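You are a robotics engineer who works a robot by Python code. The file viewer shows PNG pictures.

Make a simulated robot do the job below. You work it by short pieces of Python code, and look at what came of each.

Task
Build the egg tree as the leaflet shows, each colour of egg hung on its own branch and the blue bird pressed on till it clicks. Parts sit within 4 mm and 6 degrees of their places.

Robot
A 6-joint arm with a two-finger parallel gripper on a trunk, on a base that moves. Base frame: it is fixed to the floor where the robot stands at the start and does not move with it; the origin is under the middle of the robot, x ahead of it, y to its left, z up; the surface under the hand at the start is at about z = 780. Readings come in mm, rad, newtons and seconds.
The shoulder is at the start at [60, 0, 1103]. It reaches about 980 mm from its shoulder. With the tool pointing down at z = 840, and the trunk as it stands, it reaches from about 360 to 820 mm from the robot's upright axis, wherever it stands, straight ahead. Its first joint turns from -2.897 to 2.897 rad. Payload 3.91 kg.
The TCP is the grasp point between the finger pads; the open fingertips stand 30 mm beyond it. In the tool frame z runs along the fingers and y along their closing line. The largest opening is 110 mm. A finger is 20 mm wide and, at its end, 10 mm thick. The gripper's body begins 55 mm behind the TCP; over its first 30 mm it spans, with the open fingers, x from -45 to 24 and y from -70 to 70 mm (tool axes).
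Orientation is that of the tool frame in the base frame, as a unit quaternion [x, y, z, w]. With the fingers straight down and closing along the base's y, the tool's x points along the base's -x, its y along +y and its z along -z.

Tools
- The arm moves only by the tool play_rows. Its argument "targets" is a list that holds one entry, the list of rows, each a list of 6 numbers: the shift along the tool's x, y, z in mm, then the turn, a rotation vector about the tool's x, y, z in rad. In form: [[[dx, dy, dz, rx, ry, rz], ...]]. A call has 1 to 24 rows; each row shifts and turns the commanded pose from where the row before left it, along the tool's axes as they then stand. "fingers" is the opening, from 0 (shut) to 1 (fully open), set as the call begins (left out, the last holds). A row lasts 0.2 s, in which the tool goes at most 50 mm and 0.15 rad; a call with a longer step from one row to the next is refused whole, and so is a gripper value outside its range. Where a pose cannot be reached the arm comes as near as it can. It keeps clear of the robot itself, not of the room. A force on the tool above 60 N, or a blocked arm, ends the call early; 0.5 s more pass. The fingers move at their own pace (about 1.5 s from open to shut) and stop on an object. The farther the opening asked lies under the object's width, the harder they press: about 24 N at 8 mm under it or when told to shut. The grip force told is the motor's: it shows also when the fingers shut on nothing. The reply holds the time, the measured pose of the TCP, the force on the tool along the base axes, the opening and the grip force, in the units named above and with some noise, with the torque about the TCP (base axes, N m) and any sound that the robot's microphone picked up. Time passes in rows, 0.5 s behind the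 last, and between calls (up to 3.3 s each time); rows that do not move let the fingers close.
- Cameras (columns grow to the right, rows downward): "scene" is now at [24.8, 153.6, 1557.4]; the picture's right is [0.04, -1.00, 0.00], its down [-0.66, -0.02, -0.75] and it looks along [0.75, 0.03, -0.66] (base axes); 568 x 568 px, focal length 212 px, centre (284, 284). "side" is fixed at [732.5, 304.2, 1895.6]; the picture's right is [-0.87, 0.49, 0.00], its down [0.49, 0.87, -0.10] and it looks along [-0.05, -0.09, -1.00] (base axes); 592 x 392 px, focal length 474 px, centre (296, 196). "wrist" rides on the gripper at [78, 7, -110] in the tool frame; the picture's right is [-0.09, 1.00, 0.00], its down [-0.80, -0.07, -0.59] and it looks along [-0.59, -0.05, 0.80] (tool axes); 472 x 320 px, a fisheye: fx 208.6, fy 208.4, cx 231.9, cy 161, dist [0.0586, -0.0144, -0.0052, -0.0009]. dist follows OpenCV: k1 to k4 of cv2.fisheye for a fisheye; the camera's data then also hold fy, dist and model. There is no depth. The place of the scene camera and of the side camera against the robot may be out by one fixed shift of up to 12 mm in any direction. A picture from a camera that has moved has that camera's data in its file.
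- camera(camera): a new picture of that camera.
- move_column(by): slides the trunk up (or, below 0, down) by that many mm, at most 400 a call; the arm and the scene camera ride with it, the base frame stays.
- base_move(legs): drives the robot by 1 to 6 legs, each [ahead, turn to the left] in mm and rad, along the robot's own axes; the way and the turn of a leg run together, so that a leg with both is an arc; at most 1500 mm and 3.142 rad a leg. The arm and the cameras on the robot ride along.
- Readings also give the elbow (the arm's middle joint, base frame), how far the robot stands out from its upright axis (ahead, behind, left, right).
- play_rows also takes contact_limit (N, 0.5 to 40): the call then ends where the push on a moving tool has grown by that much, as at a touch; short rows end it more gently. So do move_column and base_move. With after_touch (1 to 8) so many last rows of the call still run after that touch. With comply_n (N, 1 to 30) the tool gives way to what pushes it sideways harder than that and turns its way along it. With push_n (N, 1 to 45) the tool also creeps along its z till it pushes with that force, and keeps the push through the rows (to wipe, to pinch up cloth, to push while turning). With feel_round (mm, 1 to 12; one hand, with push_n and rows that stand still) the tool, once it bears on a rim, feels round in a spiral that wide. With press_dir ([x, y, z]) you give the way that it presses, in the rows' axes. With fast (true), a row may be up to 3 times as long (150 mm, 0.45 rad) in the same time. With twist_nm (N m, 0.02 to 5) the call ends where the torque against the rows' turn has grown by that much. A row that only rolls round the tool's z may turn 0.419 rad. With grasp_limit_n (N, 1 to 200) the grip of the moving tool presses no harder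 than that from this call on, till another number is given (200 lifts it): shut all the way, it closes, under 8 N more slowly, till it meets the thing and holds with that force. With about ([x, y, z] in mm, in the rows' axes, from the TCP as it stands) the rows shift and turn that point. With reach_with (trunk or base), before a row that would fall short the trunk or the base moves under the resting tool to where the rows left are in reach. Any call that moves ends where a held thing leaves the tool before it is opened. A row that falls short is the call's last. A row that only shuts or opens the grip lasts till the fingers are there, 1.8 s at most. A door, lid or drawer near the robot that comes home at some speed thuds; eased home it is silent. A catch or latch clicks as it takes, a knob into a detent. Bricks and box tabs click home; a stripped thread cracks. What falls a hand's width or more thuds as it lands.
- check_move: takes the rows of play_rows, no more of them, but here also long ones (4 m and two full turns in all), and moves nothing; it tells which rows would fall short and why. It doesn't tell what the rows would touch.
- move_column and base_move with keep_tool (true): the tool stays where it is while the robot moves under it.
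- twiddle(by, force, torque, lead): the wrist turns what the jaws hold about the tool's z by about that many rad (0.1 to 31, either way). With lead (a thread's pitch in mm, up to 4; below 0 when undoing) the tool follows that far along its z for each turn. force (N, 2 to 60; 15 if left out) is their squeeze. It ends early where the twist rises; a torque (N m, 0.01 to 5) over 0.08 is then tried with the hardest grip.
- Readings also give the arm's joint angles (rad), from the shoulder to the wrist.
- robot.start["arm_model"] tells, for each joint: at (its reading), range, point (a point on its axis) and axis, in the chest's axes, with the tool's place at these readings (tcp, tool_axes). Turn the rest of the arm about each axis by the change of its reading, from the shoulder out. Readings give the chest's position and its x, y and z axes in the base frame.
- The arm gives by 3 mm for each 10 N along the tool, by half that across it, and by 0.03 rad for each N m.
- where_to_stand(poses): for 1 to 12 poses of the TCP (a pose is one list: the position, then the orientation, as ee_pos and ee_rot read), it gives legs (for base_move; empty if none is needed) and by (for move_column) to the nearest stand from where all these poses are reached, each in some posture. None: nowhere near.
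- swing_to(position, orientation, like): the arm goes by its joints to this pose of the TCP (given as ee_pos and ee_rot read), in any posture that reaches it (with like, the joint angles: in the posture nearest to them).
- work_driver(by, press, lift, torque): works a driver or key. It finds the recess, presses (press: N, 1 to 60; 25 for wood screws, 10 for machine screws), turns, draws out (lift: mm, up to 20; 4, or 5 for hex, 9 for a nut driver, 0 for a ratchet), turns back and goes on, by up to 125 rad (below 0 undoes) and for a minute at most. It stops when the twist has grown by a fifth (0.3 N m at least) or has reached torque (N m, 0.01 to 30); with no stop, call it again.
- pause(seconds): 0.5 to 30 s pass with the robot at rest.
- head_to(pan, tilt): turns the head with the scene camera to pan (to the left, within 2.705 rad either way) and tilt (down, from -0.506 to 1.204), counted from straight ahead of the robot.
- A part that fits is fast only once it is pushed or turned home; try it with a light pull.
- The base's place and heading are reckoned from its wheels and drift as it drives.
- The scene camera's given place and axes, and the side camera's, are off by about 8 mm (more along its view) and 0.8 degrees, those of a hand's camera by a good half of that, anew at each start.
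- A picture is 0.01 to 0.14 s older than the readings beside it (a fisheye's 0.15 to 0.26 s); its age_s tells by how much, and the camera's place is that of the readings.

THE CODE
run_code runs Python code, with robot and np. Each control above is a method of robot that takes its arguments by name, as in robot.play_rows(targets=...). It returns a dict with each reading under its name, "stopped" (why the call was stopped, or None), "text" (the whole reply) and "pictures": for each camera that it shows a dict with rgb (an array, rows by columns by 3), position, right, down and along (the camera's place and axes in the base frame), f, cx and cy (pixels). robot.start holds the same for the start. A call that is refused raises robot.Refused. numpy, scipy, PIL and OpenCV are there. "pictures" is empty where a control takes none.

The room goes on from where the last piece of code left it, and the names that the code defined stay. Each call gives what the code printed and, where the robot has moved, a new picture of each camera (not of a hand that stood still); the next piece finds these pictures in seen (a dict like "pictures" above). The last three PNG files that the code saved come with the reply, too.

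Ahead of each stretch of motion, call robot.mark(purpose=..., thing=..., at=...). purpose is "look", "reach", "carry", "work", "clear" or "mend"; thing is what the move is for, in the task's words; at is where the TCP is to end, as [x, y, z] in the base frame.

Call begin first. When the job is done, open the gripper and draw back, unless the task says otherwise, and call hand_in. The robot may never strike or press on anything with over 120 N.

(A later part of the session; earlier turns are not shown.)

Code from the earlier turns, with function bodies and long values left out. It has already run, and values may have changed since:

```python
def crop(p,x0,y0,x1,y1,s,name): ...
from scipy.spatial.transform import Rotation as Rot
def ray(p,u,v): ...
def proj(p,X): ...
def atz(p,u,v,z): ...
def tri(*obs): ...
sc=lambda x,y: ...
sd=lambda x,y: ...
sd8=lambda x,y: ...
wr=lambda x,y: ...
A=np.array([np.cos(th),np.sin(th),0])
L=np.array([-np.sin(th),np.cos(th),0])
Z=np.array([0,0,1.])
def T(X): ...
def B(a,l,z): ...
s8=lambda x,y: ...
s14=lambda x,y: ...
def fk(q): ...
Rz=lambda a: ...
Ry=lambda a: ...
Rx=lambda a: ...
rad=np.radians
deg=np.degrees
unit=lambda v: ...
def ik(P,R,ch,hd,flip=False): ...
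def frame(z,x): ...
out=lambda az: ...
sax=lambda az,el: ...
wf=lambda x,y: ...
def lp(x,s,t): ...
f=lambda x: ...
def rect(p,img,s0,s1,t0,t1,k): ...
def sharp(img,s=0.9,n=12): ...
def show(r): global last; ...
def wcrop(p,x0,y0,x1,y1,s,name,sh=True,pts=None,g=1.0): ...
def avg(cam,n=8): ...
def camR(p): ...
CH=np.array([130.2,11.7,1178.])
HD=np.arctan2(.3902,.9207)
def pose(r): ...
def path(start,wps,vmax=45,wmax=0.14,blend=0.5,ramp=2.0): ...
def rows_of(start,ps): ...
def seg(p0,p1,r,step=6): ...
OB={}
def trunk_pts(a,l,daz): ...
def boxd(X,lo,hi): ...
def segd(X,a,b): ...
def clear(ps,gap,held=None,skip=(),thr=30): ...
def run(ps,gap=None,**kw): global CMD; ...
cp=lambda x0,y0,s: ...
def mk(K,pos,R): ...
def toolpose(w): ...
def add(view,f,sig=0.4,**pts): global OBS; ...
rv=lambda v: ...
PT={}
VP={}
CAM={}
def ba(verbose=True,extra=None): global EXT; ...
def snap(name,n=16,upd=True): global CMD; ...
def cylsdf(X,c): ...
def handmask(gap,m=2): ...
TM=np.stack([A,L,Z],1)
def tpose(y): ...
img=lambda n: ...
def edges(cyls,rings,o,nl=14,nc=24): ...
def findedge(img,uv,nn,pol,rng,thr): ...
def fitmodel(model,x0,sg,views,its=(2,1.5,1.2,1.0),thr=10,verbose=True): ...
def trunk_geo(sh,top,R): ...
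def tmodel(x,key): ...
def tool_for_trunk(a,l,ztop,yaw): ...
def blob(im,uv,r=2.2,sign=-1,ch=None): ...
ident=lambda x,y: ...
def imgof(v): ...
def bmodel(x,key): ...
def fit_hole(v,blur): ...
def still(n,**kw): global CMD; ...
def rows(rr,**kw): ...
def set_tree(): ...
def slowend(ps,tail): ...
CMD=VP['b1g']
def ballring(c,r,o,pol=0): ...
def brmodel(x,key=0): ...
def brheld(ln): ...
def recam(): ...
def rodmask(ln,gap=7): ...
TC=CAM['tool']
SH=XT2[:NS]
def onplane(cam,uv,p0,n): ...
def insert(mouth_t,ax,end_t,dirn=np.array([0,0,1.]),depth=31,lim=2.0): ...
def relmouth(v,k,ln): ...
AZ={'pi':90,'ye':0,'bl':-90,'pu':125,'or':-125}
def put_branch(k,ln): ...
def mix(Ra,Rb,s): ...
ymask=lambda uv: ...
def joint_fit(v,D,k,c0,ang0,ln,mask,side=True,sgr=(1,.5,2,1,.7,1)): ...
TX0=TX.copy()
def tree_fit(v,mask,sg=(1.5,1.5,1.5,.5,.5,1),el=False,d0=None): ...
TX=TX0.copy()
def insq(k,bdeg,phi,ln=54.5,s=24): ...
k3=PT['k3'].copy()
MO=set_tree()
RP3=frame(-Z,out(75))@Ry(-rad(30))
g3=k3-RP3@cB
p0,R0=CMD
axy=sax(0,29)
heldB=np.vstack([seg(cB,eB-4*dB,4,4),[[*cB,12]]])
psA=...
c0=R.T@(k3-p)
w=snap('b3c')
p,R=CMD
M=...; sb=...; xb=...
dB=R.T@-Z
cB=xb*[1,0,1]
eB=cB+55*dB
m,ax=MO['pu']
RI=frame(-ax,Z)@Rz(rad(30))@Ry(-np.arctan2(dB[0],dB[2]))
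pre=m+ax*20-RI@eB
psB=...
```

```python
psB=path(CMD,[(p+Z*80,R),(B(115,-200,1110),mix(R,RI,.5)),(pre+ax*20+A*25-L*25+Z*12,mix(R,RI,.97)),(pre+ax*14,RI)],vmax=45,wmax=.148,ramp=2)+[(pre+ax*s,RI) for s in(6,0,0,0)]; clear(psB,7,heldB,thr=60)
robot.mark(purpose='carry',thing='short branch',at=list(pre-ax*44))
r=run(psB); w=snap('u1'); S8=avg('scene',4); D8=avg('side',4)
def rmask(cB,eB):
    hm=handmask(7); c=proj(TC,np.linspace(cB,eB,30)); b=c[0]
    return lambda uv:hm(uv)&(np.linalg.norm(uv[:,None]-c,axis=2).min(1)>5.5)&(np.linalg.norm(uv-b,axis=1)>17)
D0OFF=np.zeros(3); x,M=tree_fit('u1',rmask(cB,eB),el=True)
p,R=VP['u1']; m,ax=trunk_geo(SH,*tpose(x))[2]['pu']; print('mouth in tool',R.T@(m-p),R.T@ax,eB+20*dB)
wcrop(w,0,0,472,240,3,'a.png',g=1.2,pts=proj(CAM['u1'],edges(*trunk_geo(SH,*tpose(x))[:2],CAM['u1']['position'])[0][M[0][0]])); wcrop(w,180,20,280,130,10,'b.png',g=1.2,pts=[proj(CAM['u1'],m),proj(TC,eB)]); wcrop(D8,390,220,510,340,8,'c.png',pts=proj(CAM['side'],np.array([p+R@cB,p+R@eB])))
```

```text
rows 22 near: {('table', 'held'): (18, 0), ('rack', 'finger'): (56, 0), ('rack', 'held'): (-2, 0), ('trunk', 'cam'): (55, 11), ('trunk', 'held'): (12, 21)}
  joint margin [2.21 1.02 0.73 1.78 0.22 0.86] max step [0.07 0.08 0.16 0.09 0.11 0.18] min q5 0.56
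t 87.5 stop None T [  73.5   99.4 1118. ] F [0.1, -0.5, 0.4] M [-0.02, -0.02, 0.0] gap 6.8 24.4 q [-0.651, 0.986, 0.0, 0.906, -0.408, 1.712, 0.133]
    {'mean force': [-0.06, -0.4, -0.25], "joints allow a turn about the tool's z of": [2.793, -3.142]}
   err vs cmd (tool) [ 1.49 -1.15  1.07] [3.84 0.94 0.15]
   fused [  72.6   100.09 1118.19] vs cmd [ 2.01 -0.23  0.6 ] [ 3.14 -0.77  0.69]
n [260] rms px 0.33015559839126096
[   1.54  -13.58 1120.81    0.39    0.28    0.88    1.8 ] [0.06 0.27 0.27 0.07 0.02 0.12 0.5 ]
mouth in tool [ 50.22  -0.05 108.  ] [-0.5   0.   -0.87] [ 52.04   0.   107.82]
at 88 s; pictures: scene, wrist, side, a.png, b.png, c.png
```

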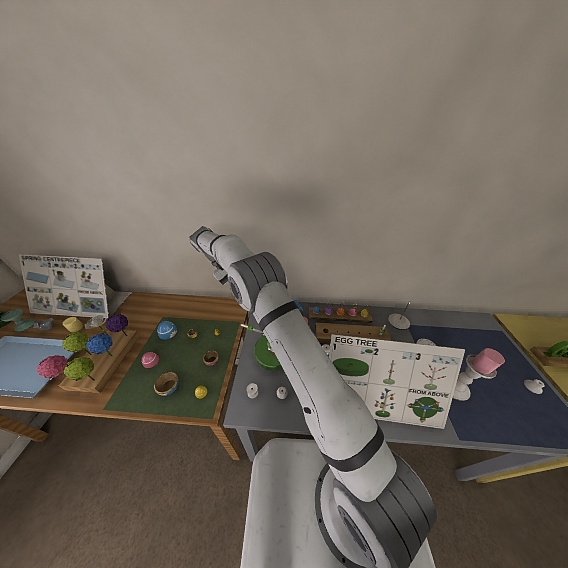

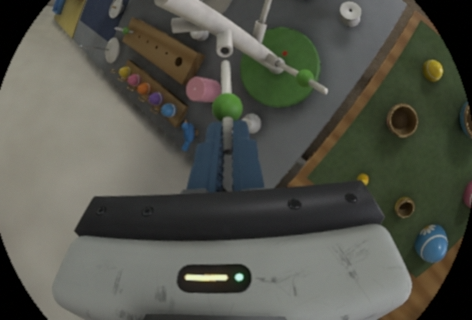

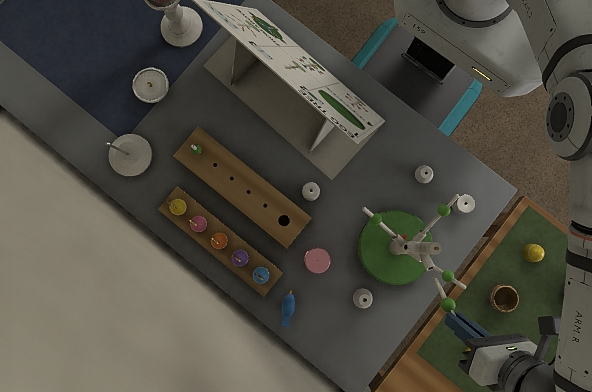

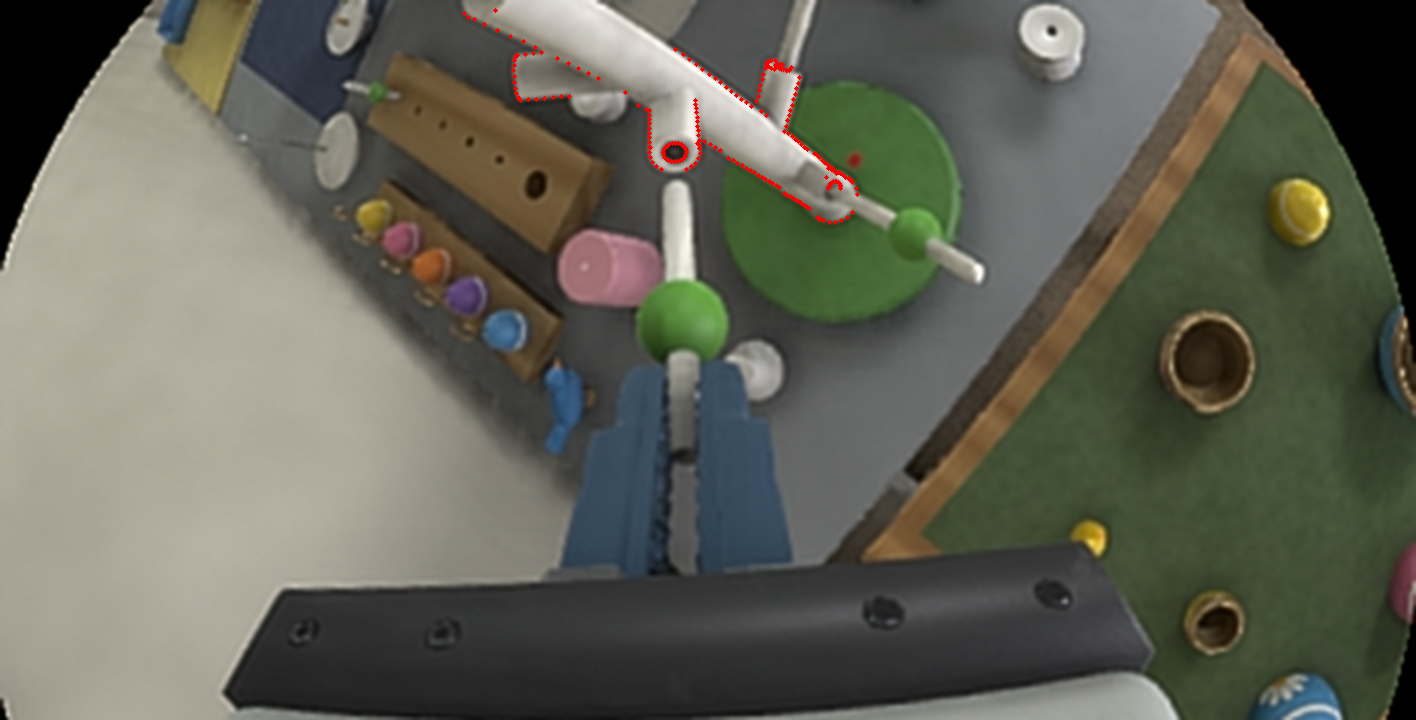

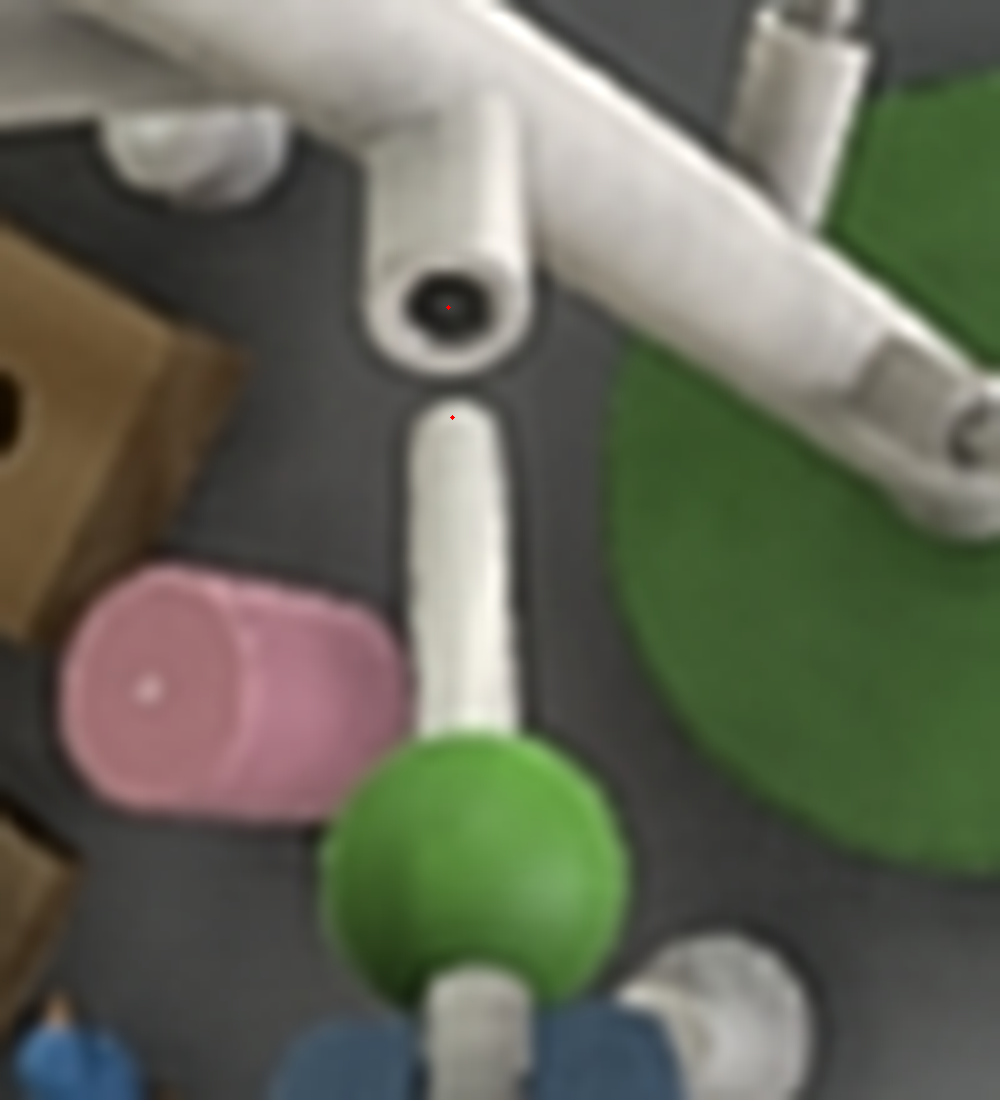

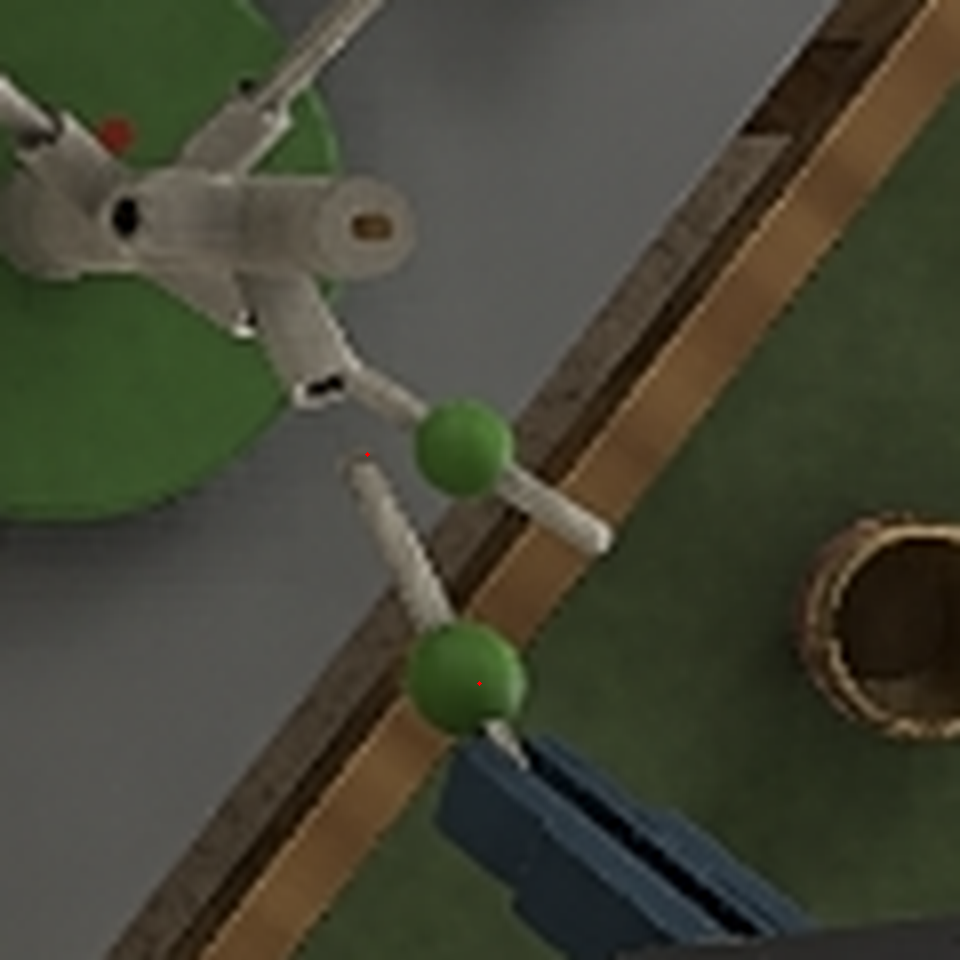

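```python
SH[6]=32
mt,axw,et,dt=joint_fit('u1',D8,'pu',cB,deg(np.arctan2(dB[0],dB[2])),54.5,rmask(cB,eB),sgr=(1,.3,1,1,.5,1))
print(proj(TC,et),proj(TC,eB),cp(180,20,10)(453,418))
```

```text
n [259] rms px 0.3313640496432453
[   1.54  -13.63 1120.72    0.45    0.28    0.91    0.  ] [0.06 0.28 0.27 0.08 0.02 0.12 0.01]
wrist-only mouth [ 50.2    0.01 108.03]
n [424, 554] rms px 0.3573976824786094
tree [   1.17  -11.89 1118.38    0.22    0.18    0.38] tool [-2.21  0.98  2.71 -1.9   5.85 11.54] rod [13.86  0.36 45.21 29.69 -0.51 51.32] [0.16 0.07 0.43 0.37 0.14 0.29]
mouth [ 50.31   0.15 106.88] axis [27.66  0.1 ] end [39.28 -0.04 89.79] lateral [ 0.97  0.35 -0.55] gap 20.309860410331
[224.93  64.2 ] [224.7   61.19] [224.8  61.3]
at 88 s; pictures: a.png, b.png
```

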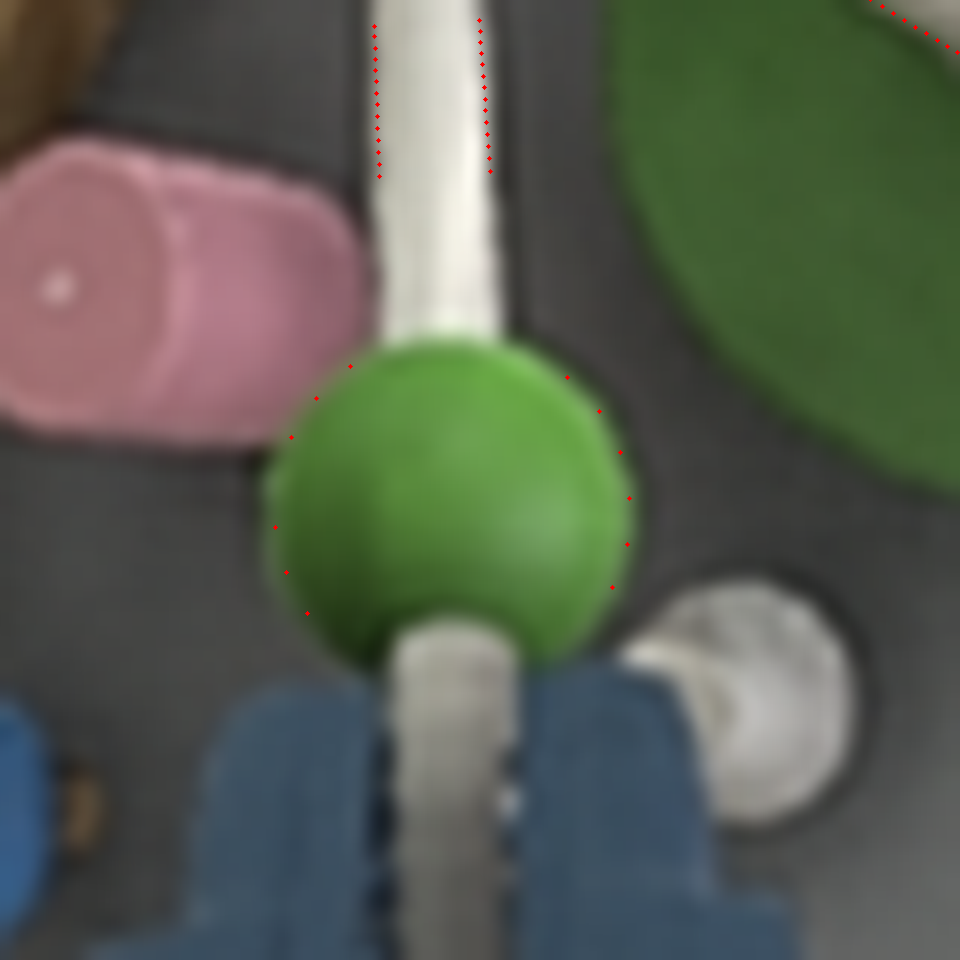

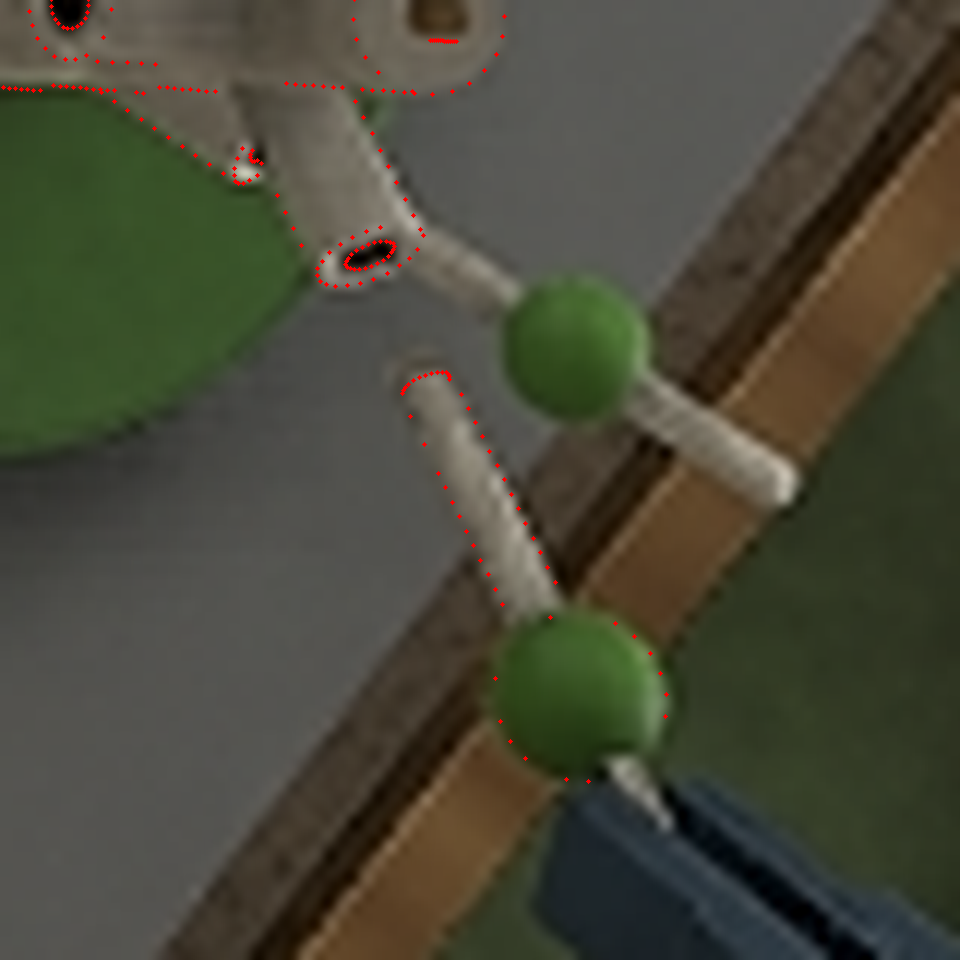

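```python
et=np.array([41.7,-.05,91.3]); dt=unit([np.tan(rad(30)),-.005,1]); lat=np.array([dt[2],0,-dt[0]])
mt=et+18.7*dt-.6*lat+[0,.2,0]; ax_=-CMD[1]@unit([np.tan(rad(29.3)),0,1])
mW,R2=insert(mt,ax_,et,dt,depth=29,lim=1.8)
w=snap('u2'); D9=avg('side',4)
xs,ss,_=fitmodel(lambda x,k:trunk_geo(SH,*tpose(x))[:2],TX+[-2,-2,0,.3,-.3,0],[4,4,.01,1,1,2],[(0,CAM['side'],D9['all'][0],None)],thr=5); print('side trunk',xs); TX=xs.copy()
x,M=tree_fit('u2',rmask(cB,eB-24*dB)); TX=TX0.copy()
p,R=VP['u2']; m,ax=trunk_geo(SH,*tpose(x))[2]['pu']; d=R.T@(m-p)-et; print('depth',-d@dt,'lat',d@lat,d[1])
wcrop(w,170,20,290,130,9,'b.png',g=1.2); wcrop(D9,385,215,490,320,9,'c.png')
```

```text
t 90.1 stop stopped in row 10: the force on the tool changed by as much as was asked; the commanded pose now lies on the row's line, as far along as the tool got T [  62.49   83.26 1106.6 ] F [0.0, 0.1, -0.3] M [0.02, -0.03, 0.0] gap 6.8 23.9 q [-0.641, 0.925, 0.0, 1.056, -0.407, 1.614, 0.162]
    {"joints allow a turn about the tool's z of": [2.793, -3.142], 'stopped in row 10': "the force on the tool changed by as much as was asked; the commanded pose now lies on the row's line, as far along as the tool got"}
end vs mouth (tool) [ 1.05 -0.76  3.95]
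   fused [  62.27   83.54 1106.58] vs cmd [11.04 -0.87 19.82] [ -4.97 -12.51   4.06]
n [255] rms px 0.48999696264302717
side trunk [  -2.54  -15.5  1121.3     0.64   -0.48    4.23]
n [164] rms px 0.4416212063234052
[  -5.42  -14.81 1123.07    0.61   -0.94   -0.43   -0.  ] [0.14 0.42 0.48 0.09 0.04 0.19 0.01]
depth 2.040231608918409 lat 5.994675837395872 0.6749998657705395
at 90 s; pictures: scene, wrist, side, b.png, c.png
```

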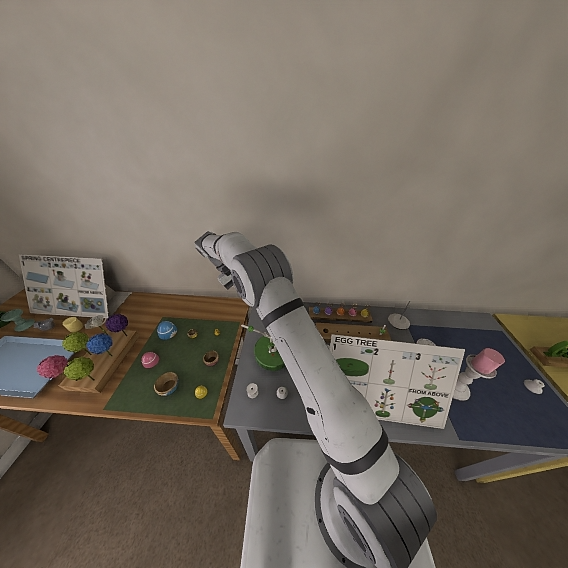

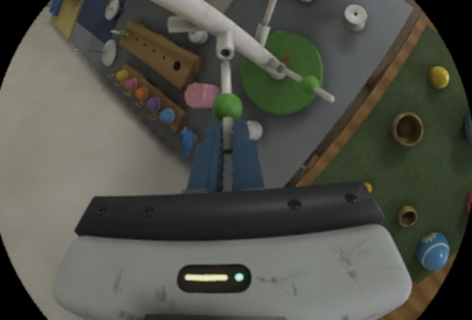

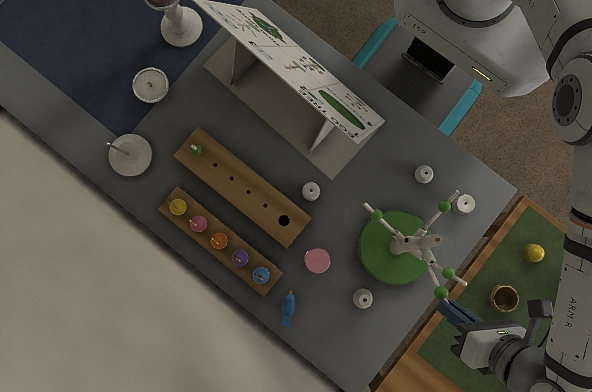

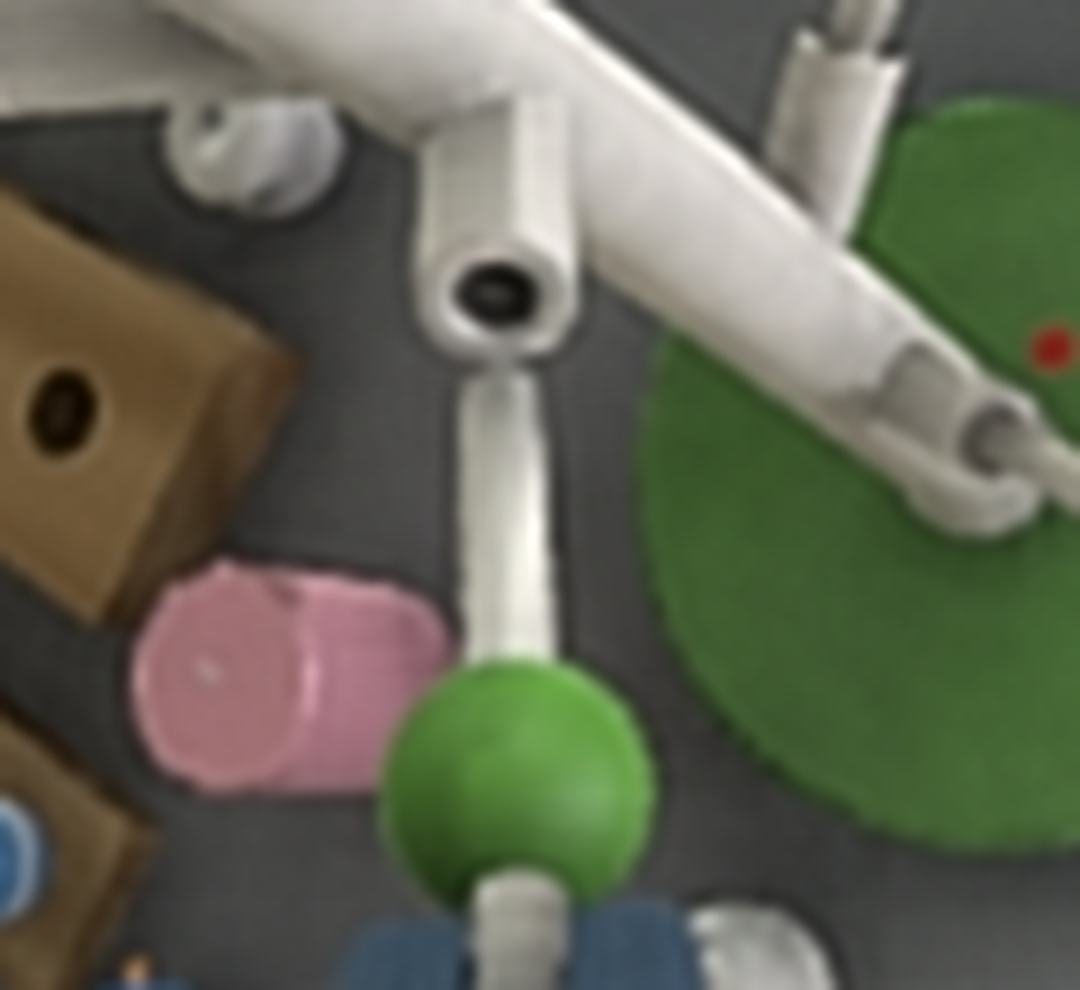

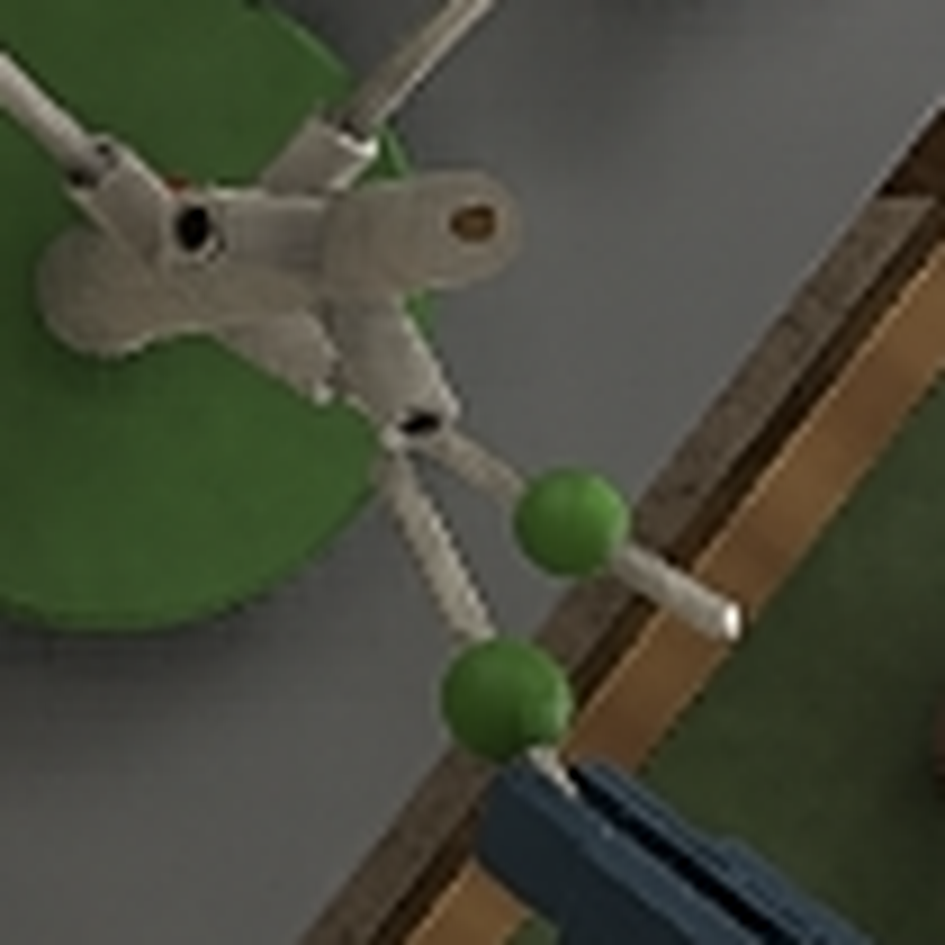

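```python
r=show(robot.pause(seconds=0.5)); w=snap('u3'); D10=avg('side',4)
for D_,v in((D9,'u2'),(D10,'u3')):
    xs,ss,_=fitmodel(lambda x,k:trunk_geo(SH,*tpose(x))[:2],TX0+[-11.5,-7.5,0,1.4,-2.1,0],[4,4,.01,1,1,2],[(0,CAM['side'],D_['all'][0],None)],thr=5); print('side trunk',xs); TX=xs.copy()
    x,M=tree_fit(v,rmask(cB,eB)); TX=TX0.copy()
    p,R=VP[v]; m,ax=trunk_geo(SH,*tpose(x))[2]['pu']; d=R.T@(m-p)-et; print('depth',-d@dt,'lat',d@lat,d[1])
wcrop(w,140,0,350,130,7,'b.png',g=1.2); wcrop(D10,350,185,490,320,8,'c.png')
```

```text
t 90.6 stop None T [  62.53   83.35 1106.6 ] F [0.5, 0.4, 0.6] M [0.01, 0.01, -0.03] gap 6.8 23.4 q [-0.641, 0.925, 0.0, 1.056, -0.407, 1.614, 0.162]
    {'mean force': [0.68, -0.18, -0.3]}
   fused [  62.31   83.67 1106.57] vs cmd [-0.09  0.07 -0.07] [ 0.05  0.21 -0.05]
n [365] rms px 0.3612644382174921
side trunk [ -10.14  -19.42 1121.3     1.43   -1.84    0.16]
n [243] rms px 0.3489294124598251
[ -10.21  -19.66 1121.46    1.73   -1.97    0.38    0.  ] [0.06 0.27 0.29 0.08 0.02 0.11 0.01]
depth -2.379252279526399 lat 8.509174348654323 0.878075437595911
n [373] rms px 0.3640190828133715
side trunk [  -9.97  -19.41 1121.3     1.42   -1.79    0.14]
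n [241] rms px 0.351245529638673
[ -10.14  -19.57 1121.37    1.72   -1.95    0.43    0.  ] [0.06 0.27 0.28 0.08 0.02 0.11 0.01]
depth -2.4672049116210197 lat 8.442097524954647 0.9156778725808792
at 91 s; pictures: scene, wrist, side, b.png, c.png
```

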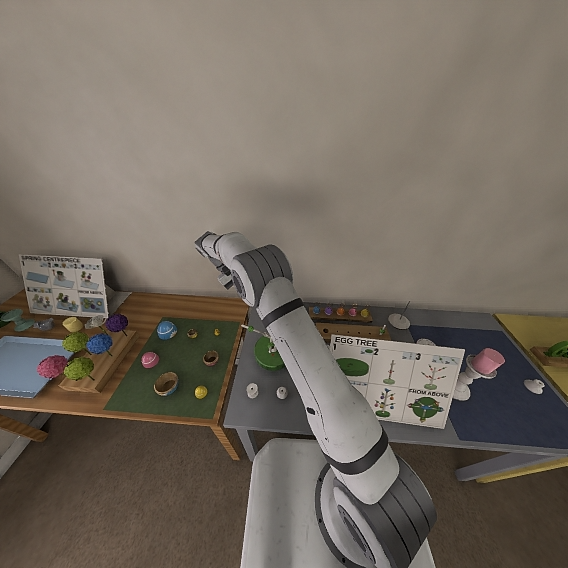

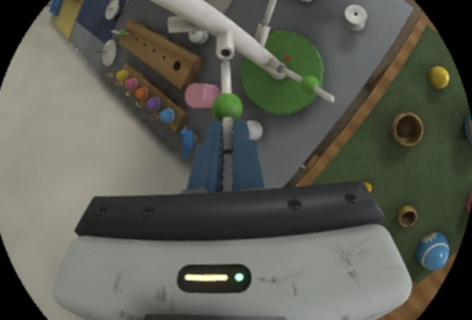

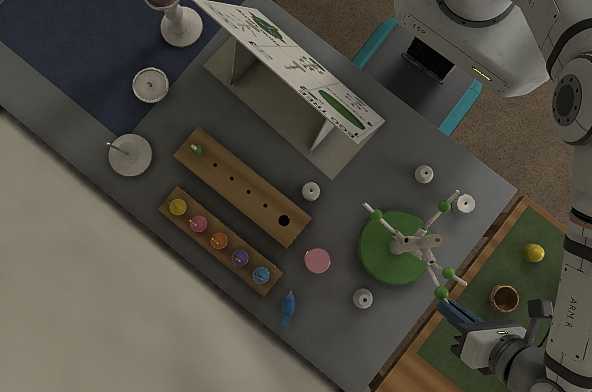

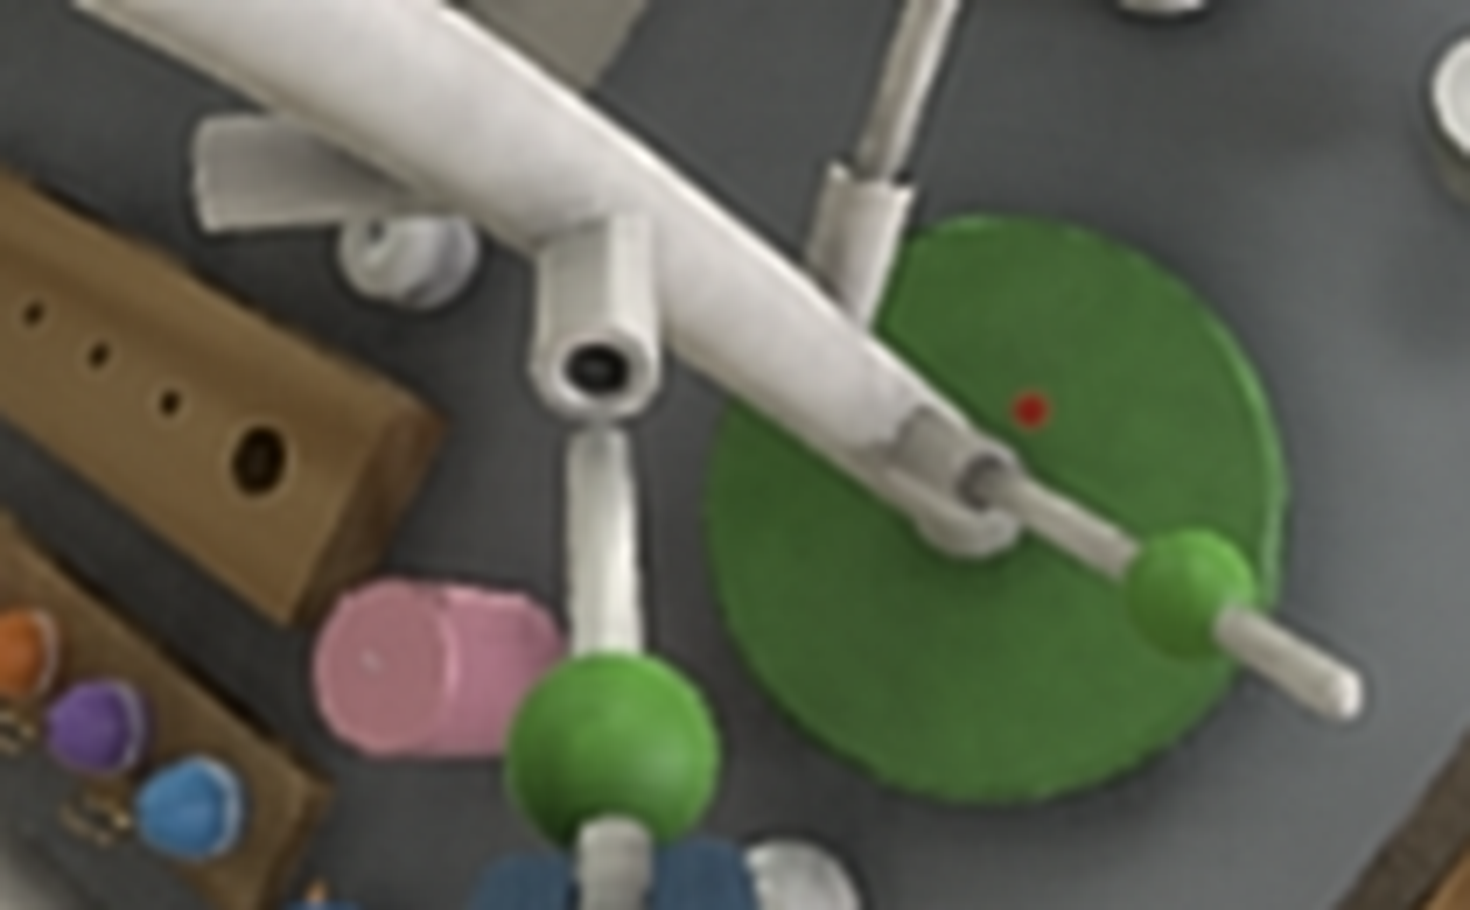

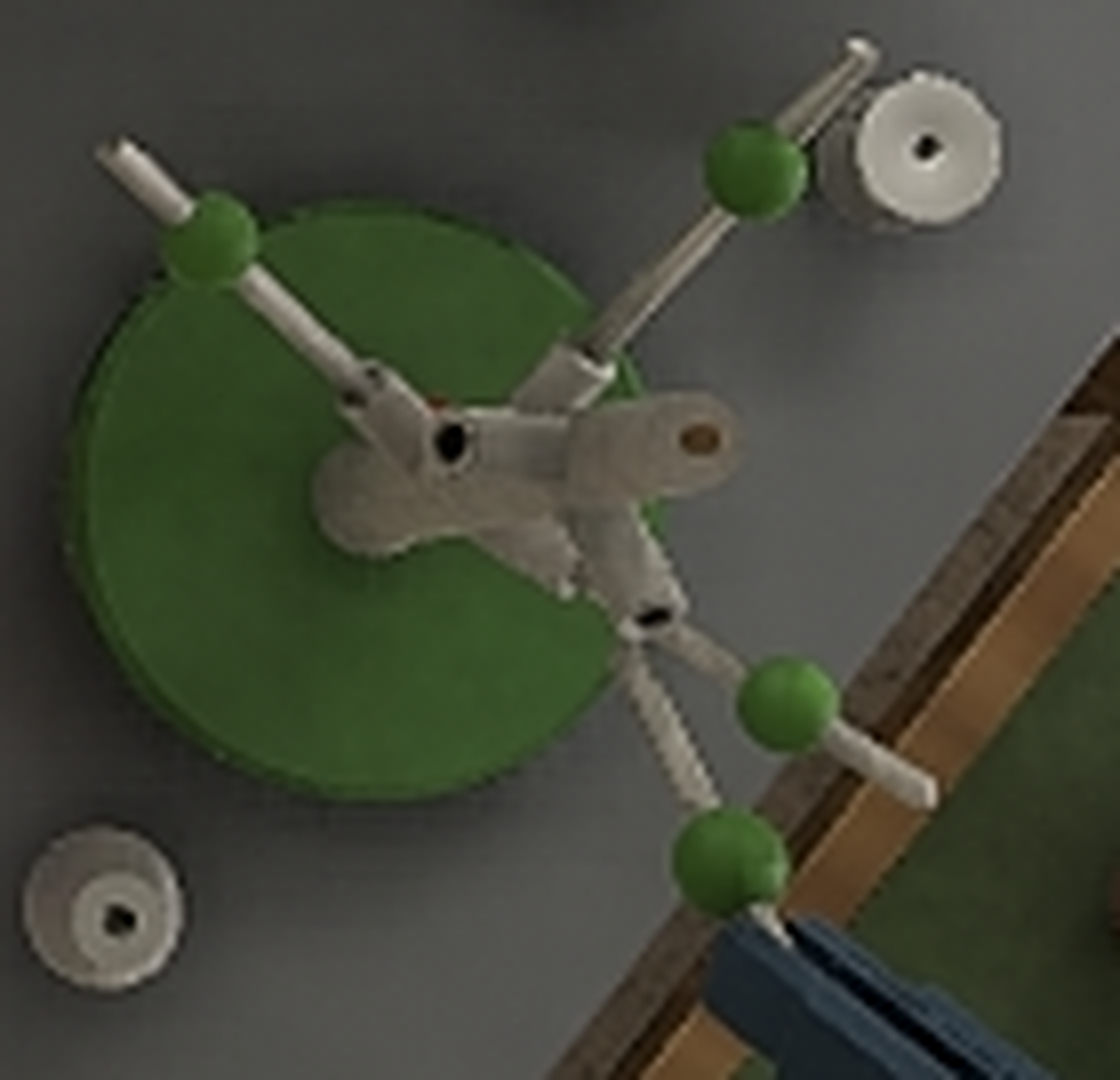

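```python
et=np.array([41.2,-.05,94.3])
p,R=CMD; sh=-dt*12+lat*2.5+np.array([0,.6,0])
robot.mark(purpose='mend',thing='short branch',at=list(p+R@sh))
r=run([(p+R@sh*s,R) for s in(.15,.35,.55,.8,1,1,1)]); w=snap('u4'); D10=avg('side',4)
xs,ss,_=fitmodel(lambda x,k:trunk_geo(SH,*tpose(x))[:2],TX0,[4,4,.01,1,1,2],[(0,CAM['side'],D10['all'][0],None)],thr=5); print('side trunk',xs); TX=xs.copy()
x,M=tree_fit('u4',rmask(cB,eB)); TX=TX0.copy()
p,R=VP['u4']; m,ax=trunk_geo(SH,*tpose(x))[2]['pu']; d=R.T@(m-p)-et; print('depth',-d@dt,'lat',d@lat,d[1])
wcrop(w,190,25,270,125,11,'b.png',g=1.2,pts=[proj(CAM['u4'],m),proj(TC,et)]); wcrop(D10,405,230,475,315,12,'c.png')
```

```text
t 92.1 stop None T [  65.13   91.58 1114.9 ] F [-0.5, -0.4, -0.4] M [-0.01, -0.06, -0.02] gap 6.8 23.9 q [-0.648, 0.944, 0.0, 0.995, -0.405, 1.656, 0.15]
    {'mean force': [-0.28, -0.03, -0.25], "joints allow a turn about the tool's z of": [2.793, -3.142]}
   err vs cmd (tool) [ 1.22 -0.18  0.11] [ 1.13 -0.26  1.67]
   fused [  64.69   91.95 1114.83] vs cmd [ 1.4   0.36 -0.01] [0.47 0.72 0.48]
n [368] rms px 0.3711237181395579
side trunk [   0.91  -13.08 1121.3     0.22    0.13   -0.01]
n [254] rms px 0.3757705885183378
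[  -0.59  -13.8  1120.3     0.41    0.14    0.14    0.  ] [0.05 0.3  0.27 0.08 0.02 0.12 0.01]
depth -6.5377685519651685 lat -0.4946922322498509 -0.05631988249643913
at 92 s; pictures: scene, wrist, side, b.png, c.png
```

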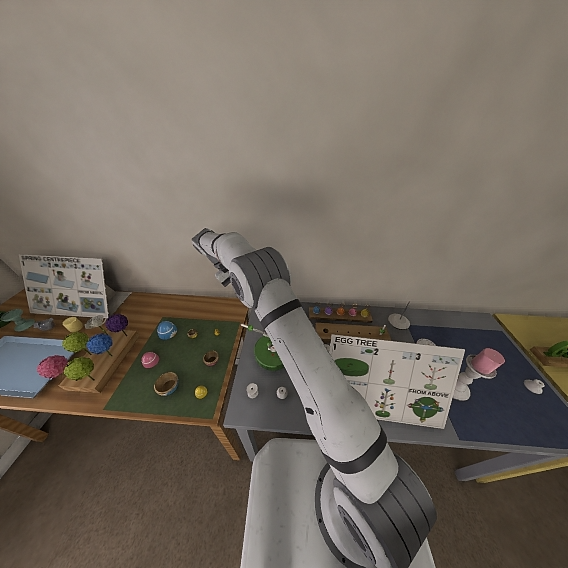

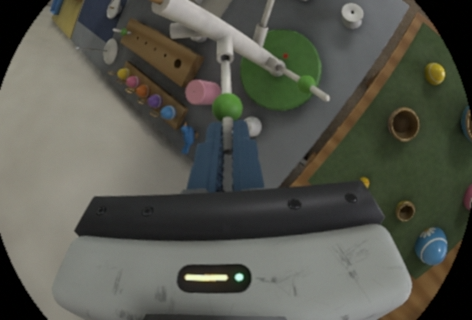

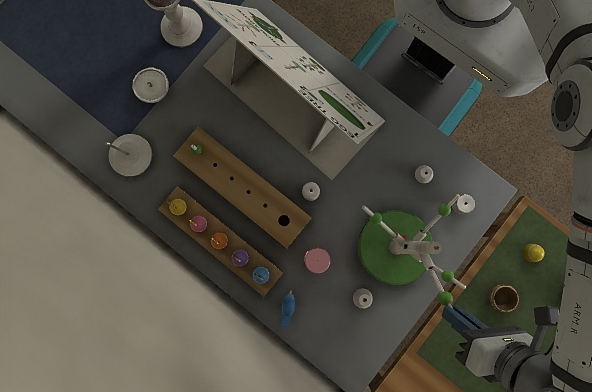

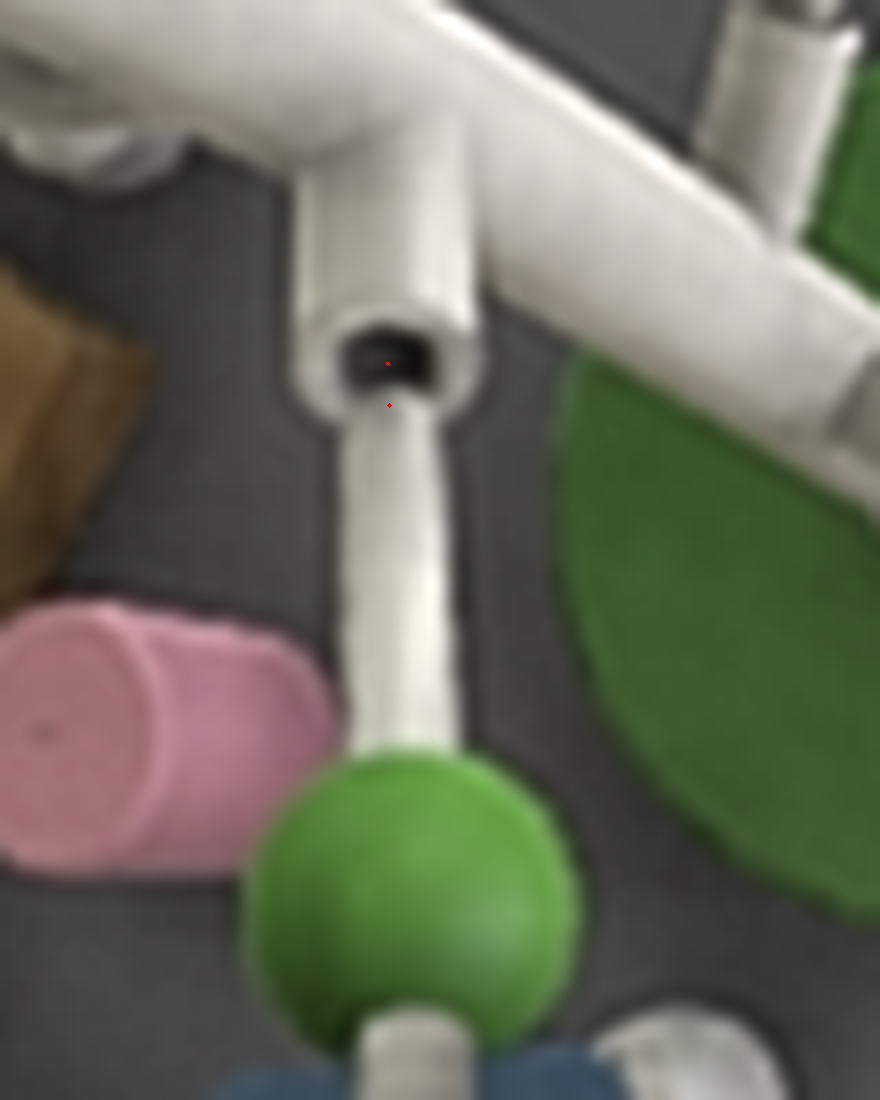

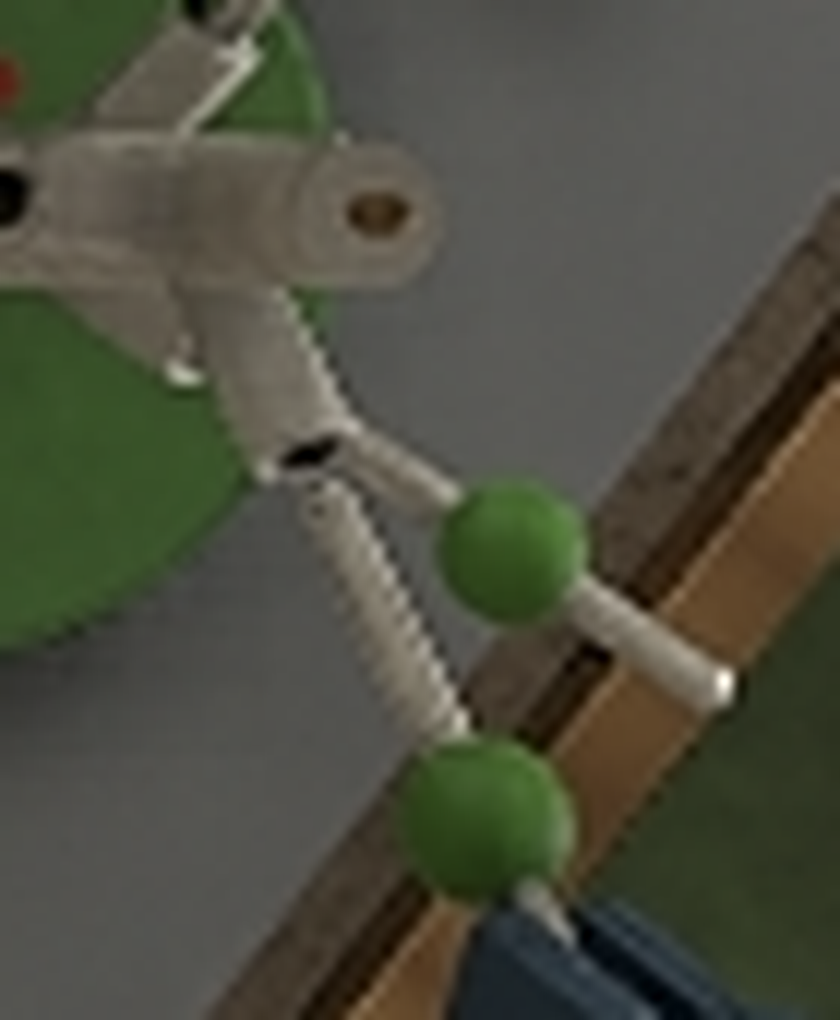

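```python
robot.mark(purpose='carry',thing='short branch',at=list(CMD[0]+CMD[1]@dt*30))
sh=1.1*lat+np.array([0,.3,0]); d_=unit([np.tan(rad(29.7)),0,1])
rr=[np.r_[sh*.5+1.5*d_,0,0,0]]*2+[np.r_[d_*s,0,0,0] for s in [1.2,1.2,1.2,1.2,1.2,2,3,3,3,3,2,1.5,1.2,1.2,1.2,1.2,1.2]]
r=rows(rr,contact_limit=1.8)
w=snap('u5'); D10=avg('side',4)
def check_in(v,D_,k,cB,et,dt):
    global TX
    best=None; dr=-out(AZ[k])@TM
    for s in (0,5,11):
        x0=TX0+[dr[0]*s,dr[1]*s,0,-dr[1]*s/5.4,dr[0]*s/5.4,0]
        xs,ss,M=fitmodel(lambda x,k:trunk_geo(SH,*tpose(x))[:2],x0,[4,4,.01,1,1,2],[(0,CAM['side'],D_['all'][0],None)],thr=5,verbose=False)
        if best is None or M[0][0].sum()>best[0]: best=(M[0][0].sum(),xs)
    print('side trunk',best); TX=best[1].copy()
    x,M=tree_fit(v,rmask(cB,et-20*dt)); TX=TX0.copy(); lat=np.array([dt[2],0,-dt[0]])
    p,R=VP[v]; m,ax=trunk_geo(SH,*tpose(x))[2][k]; d=R.T@(m-p)-et; print('depth',-d@dt,'lat',d@lat,d[1])
check_in('u5',D10,'pu',cB,et,dt)
wcrop(w,190,25,270,125,10,'b.png',g=1.2); wcrop(D10,405,230,475,315,11,'c.png')
```

```text
t 94.4 stop stopped in row 9: the force on the tool changed by as much as was asked; the commanded pose now lies on the row's line, as far along as the tool got T [  60.39   84.98 1111.4 ] F [-1.2, 0.6, -0.6] M [0.03, 0.04, -0.04] gap 6.8 24.1 q [-0.644, 0.922, 0.0, 1.047, -0.405, 1.625, 0.161]
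    {"joints allow a turn about the tool's z of": [2.793, -3.142], 'stopped in row 9': "the force on the tool changed by as much as was asked; the commanded pose now lies on the row's line, as far along as the tool got"}
   fused [  60.65   85.53 1110.72] vs cmd [ 4.54 -0.55  7.32] [-2.37 -1.13  0.6 ]
side trunk (np.int64(368), array([   0.49,  -13.53, 1121.3 ,    0.31,    0.06,   -0.17]))
n [260] rms px 0.3582246998095619
[  -0.02  -13.05 1120.8     0.31    0.12   -0.77    0.  ] [0.05 0.3  0.27 0.07 0.02 0.13 0.01]
depth 3.015701897363339 lat -1.0616438597424591 -0.32501236848822995
at 94 s; pictures: scene, wrist, side, b.png, c.png
```

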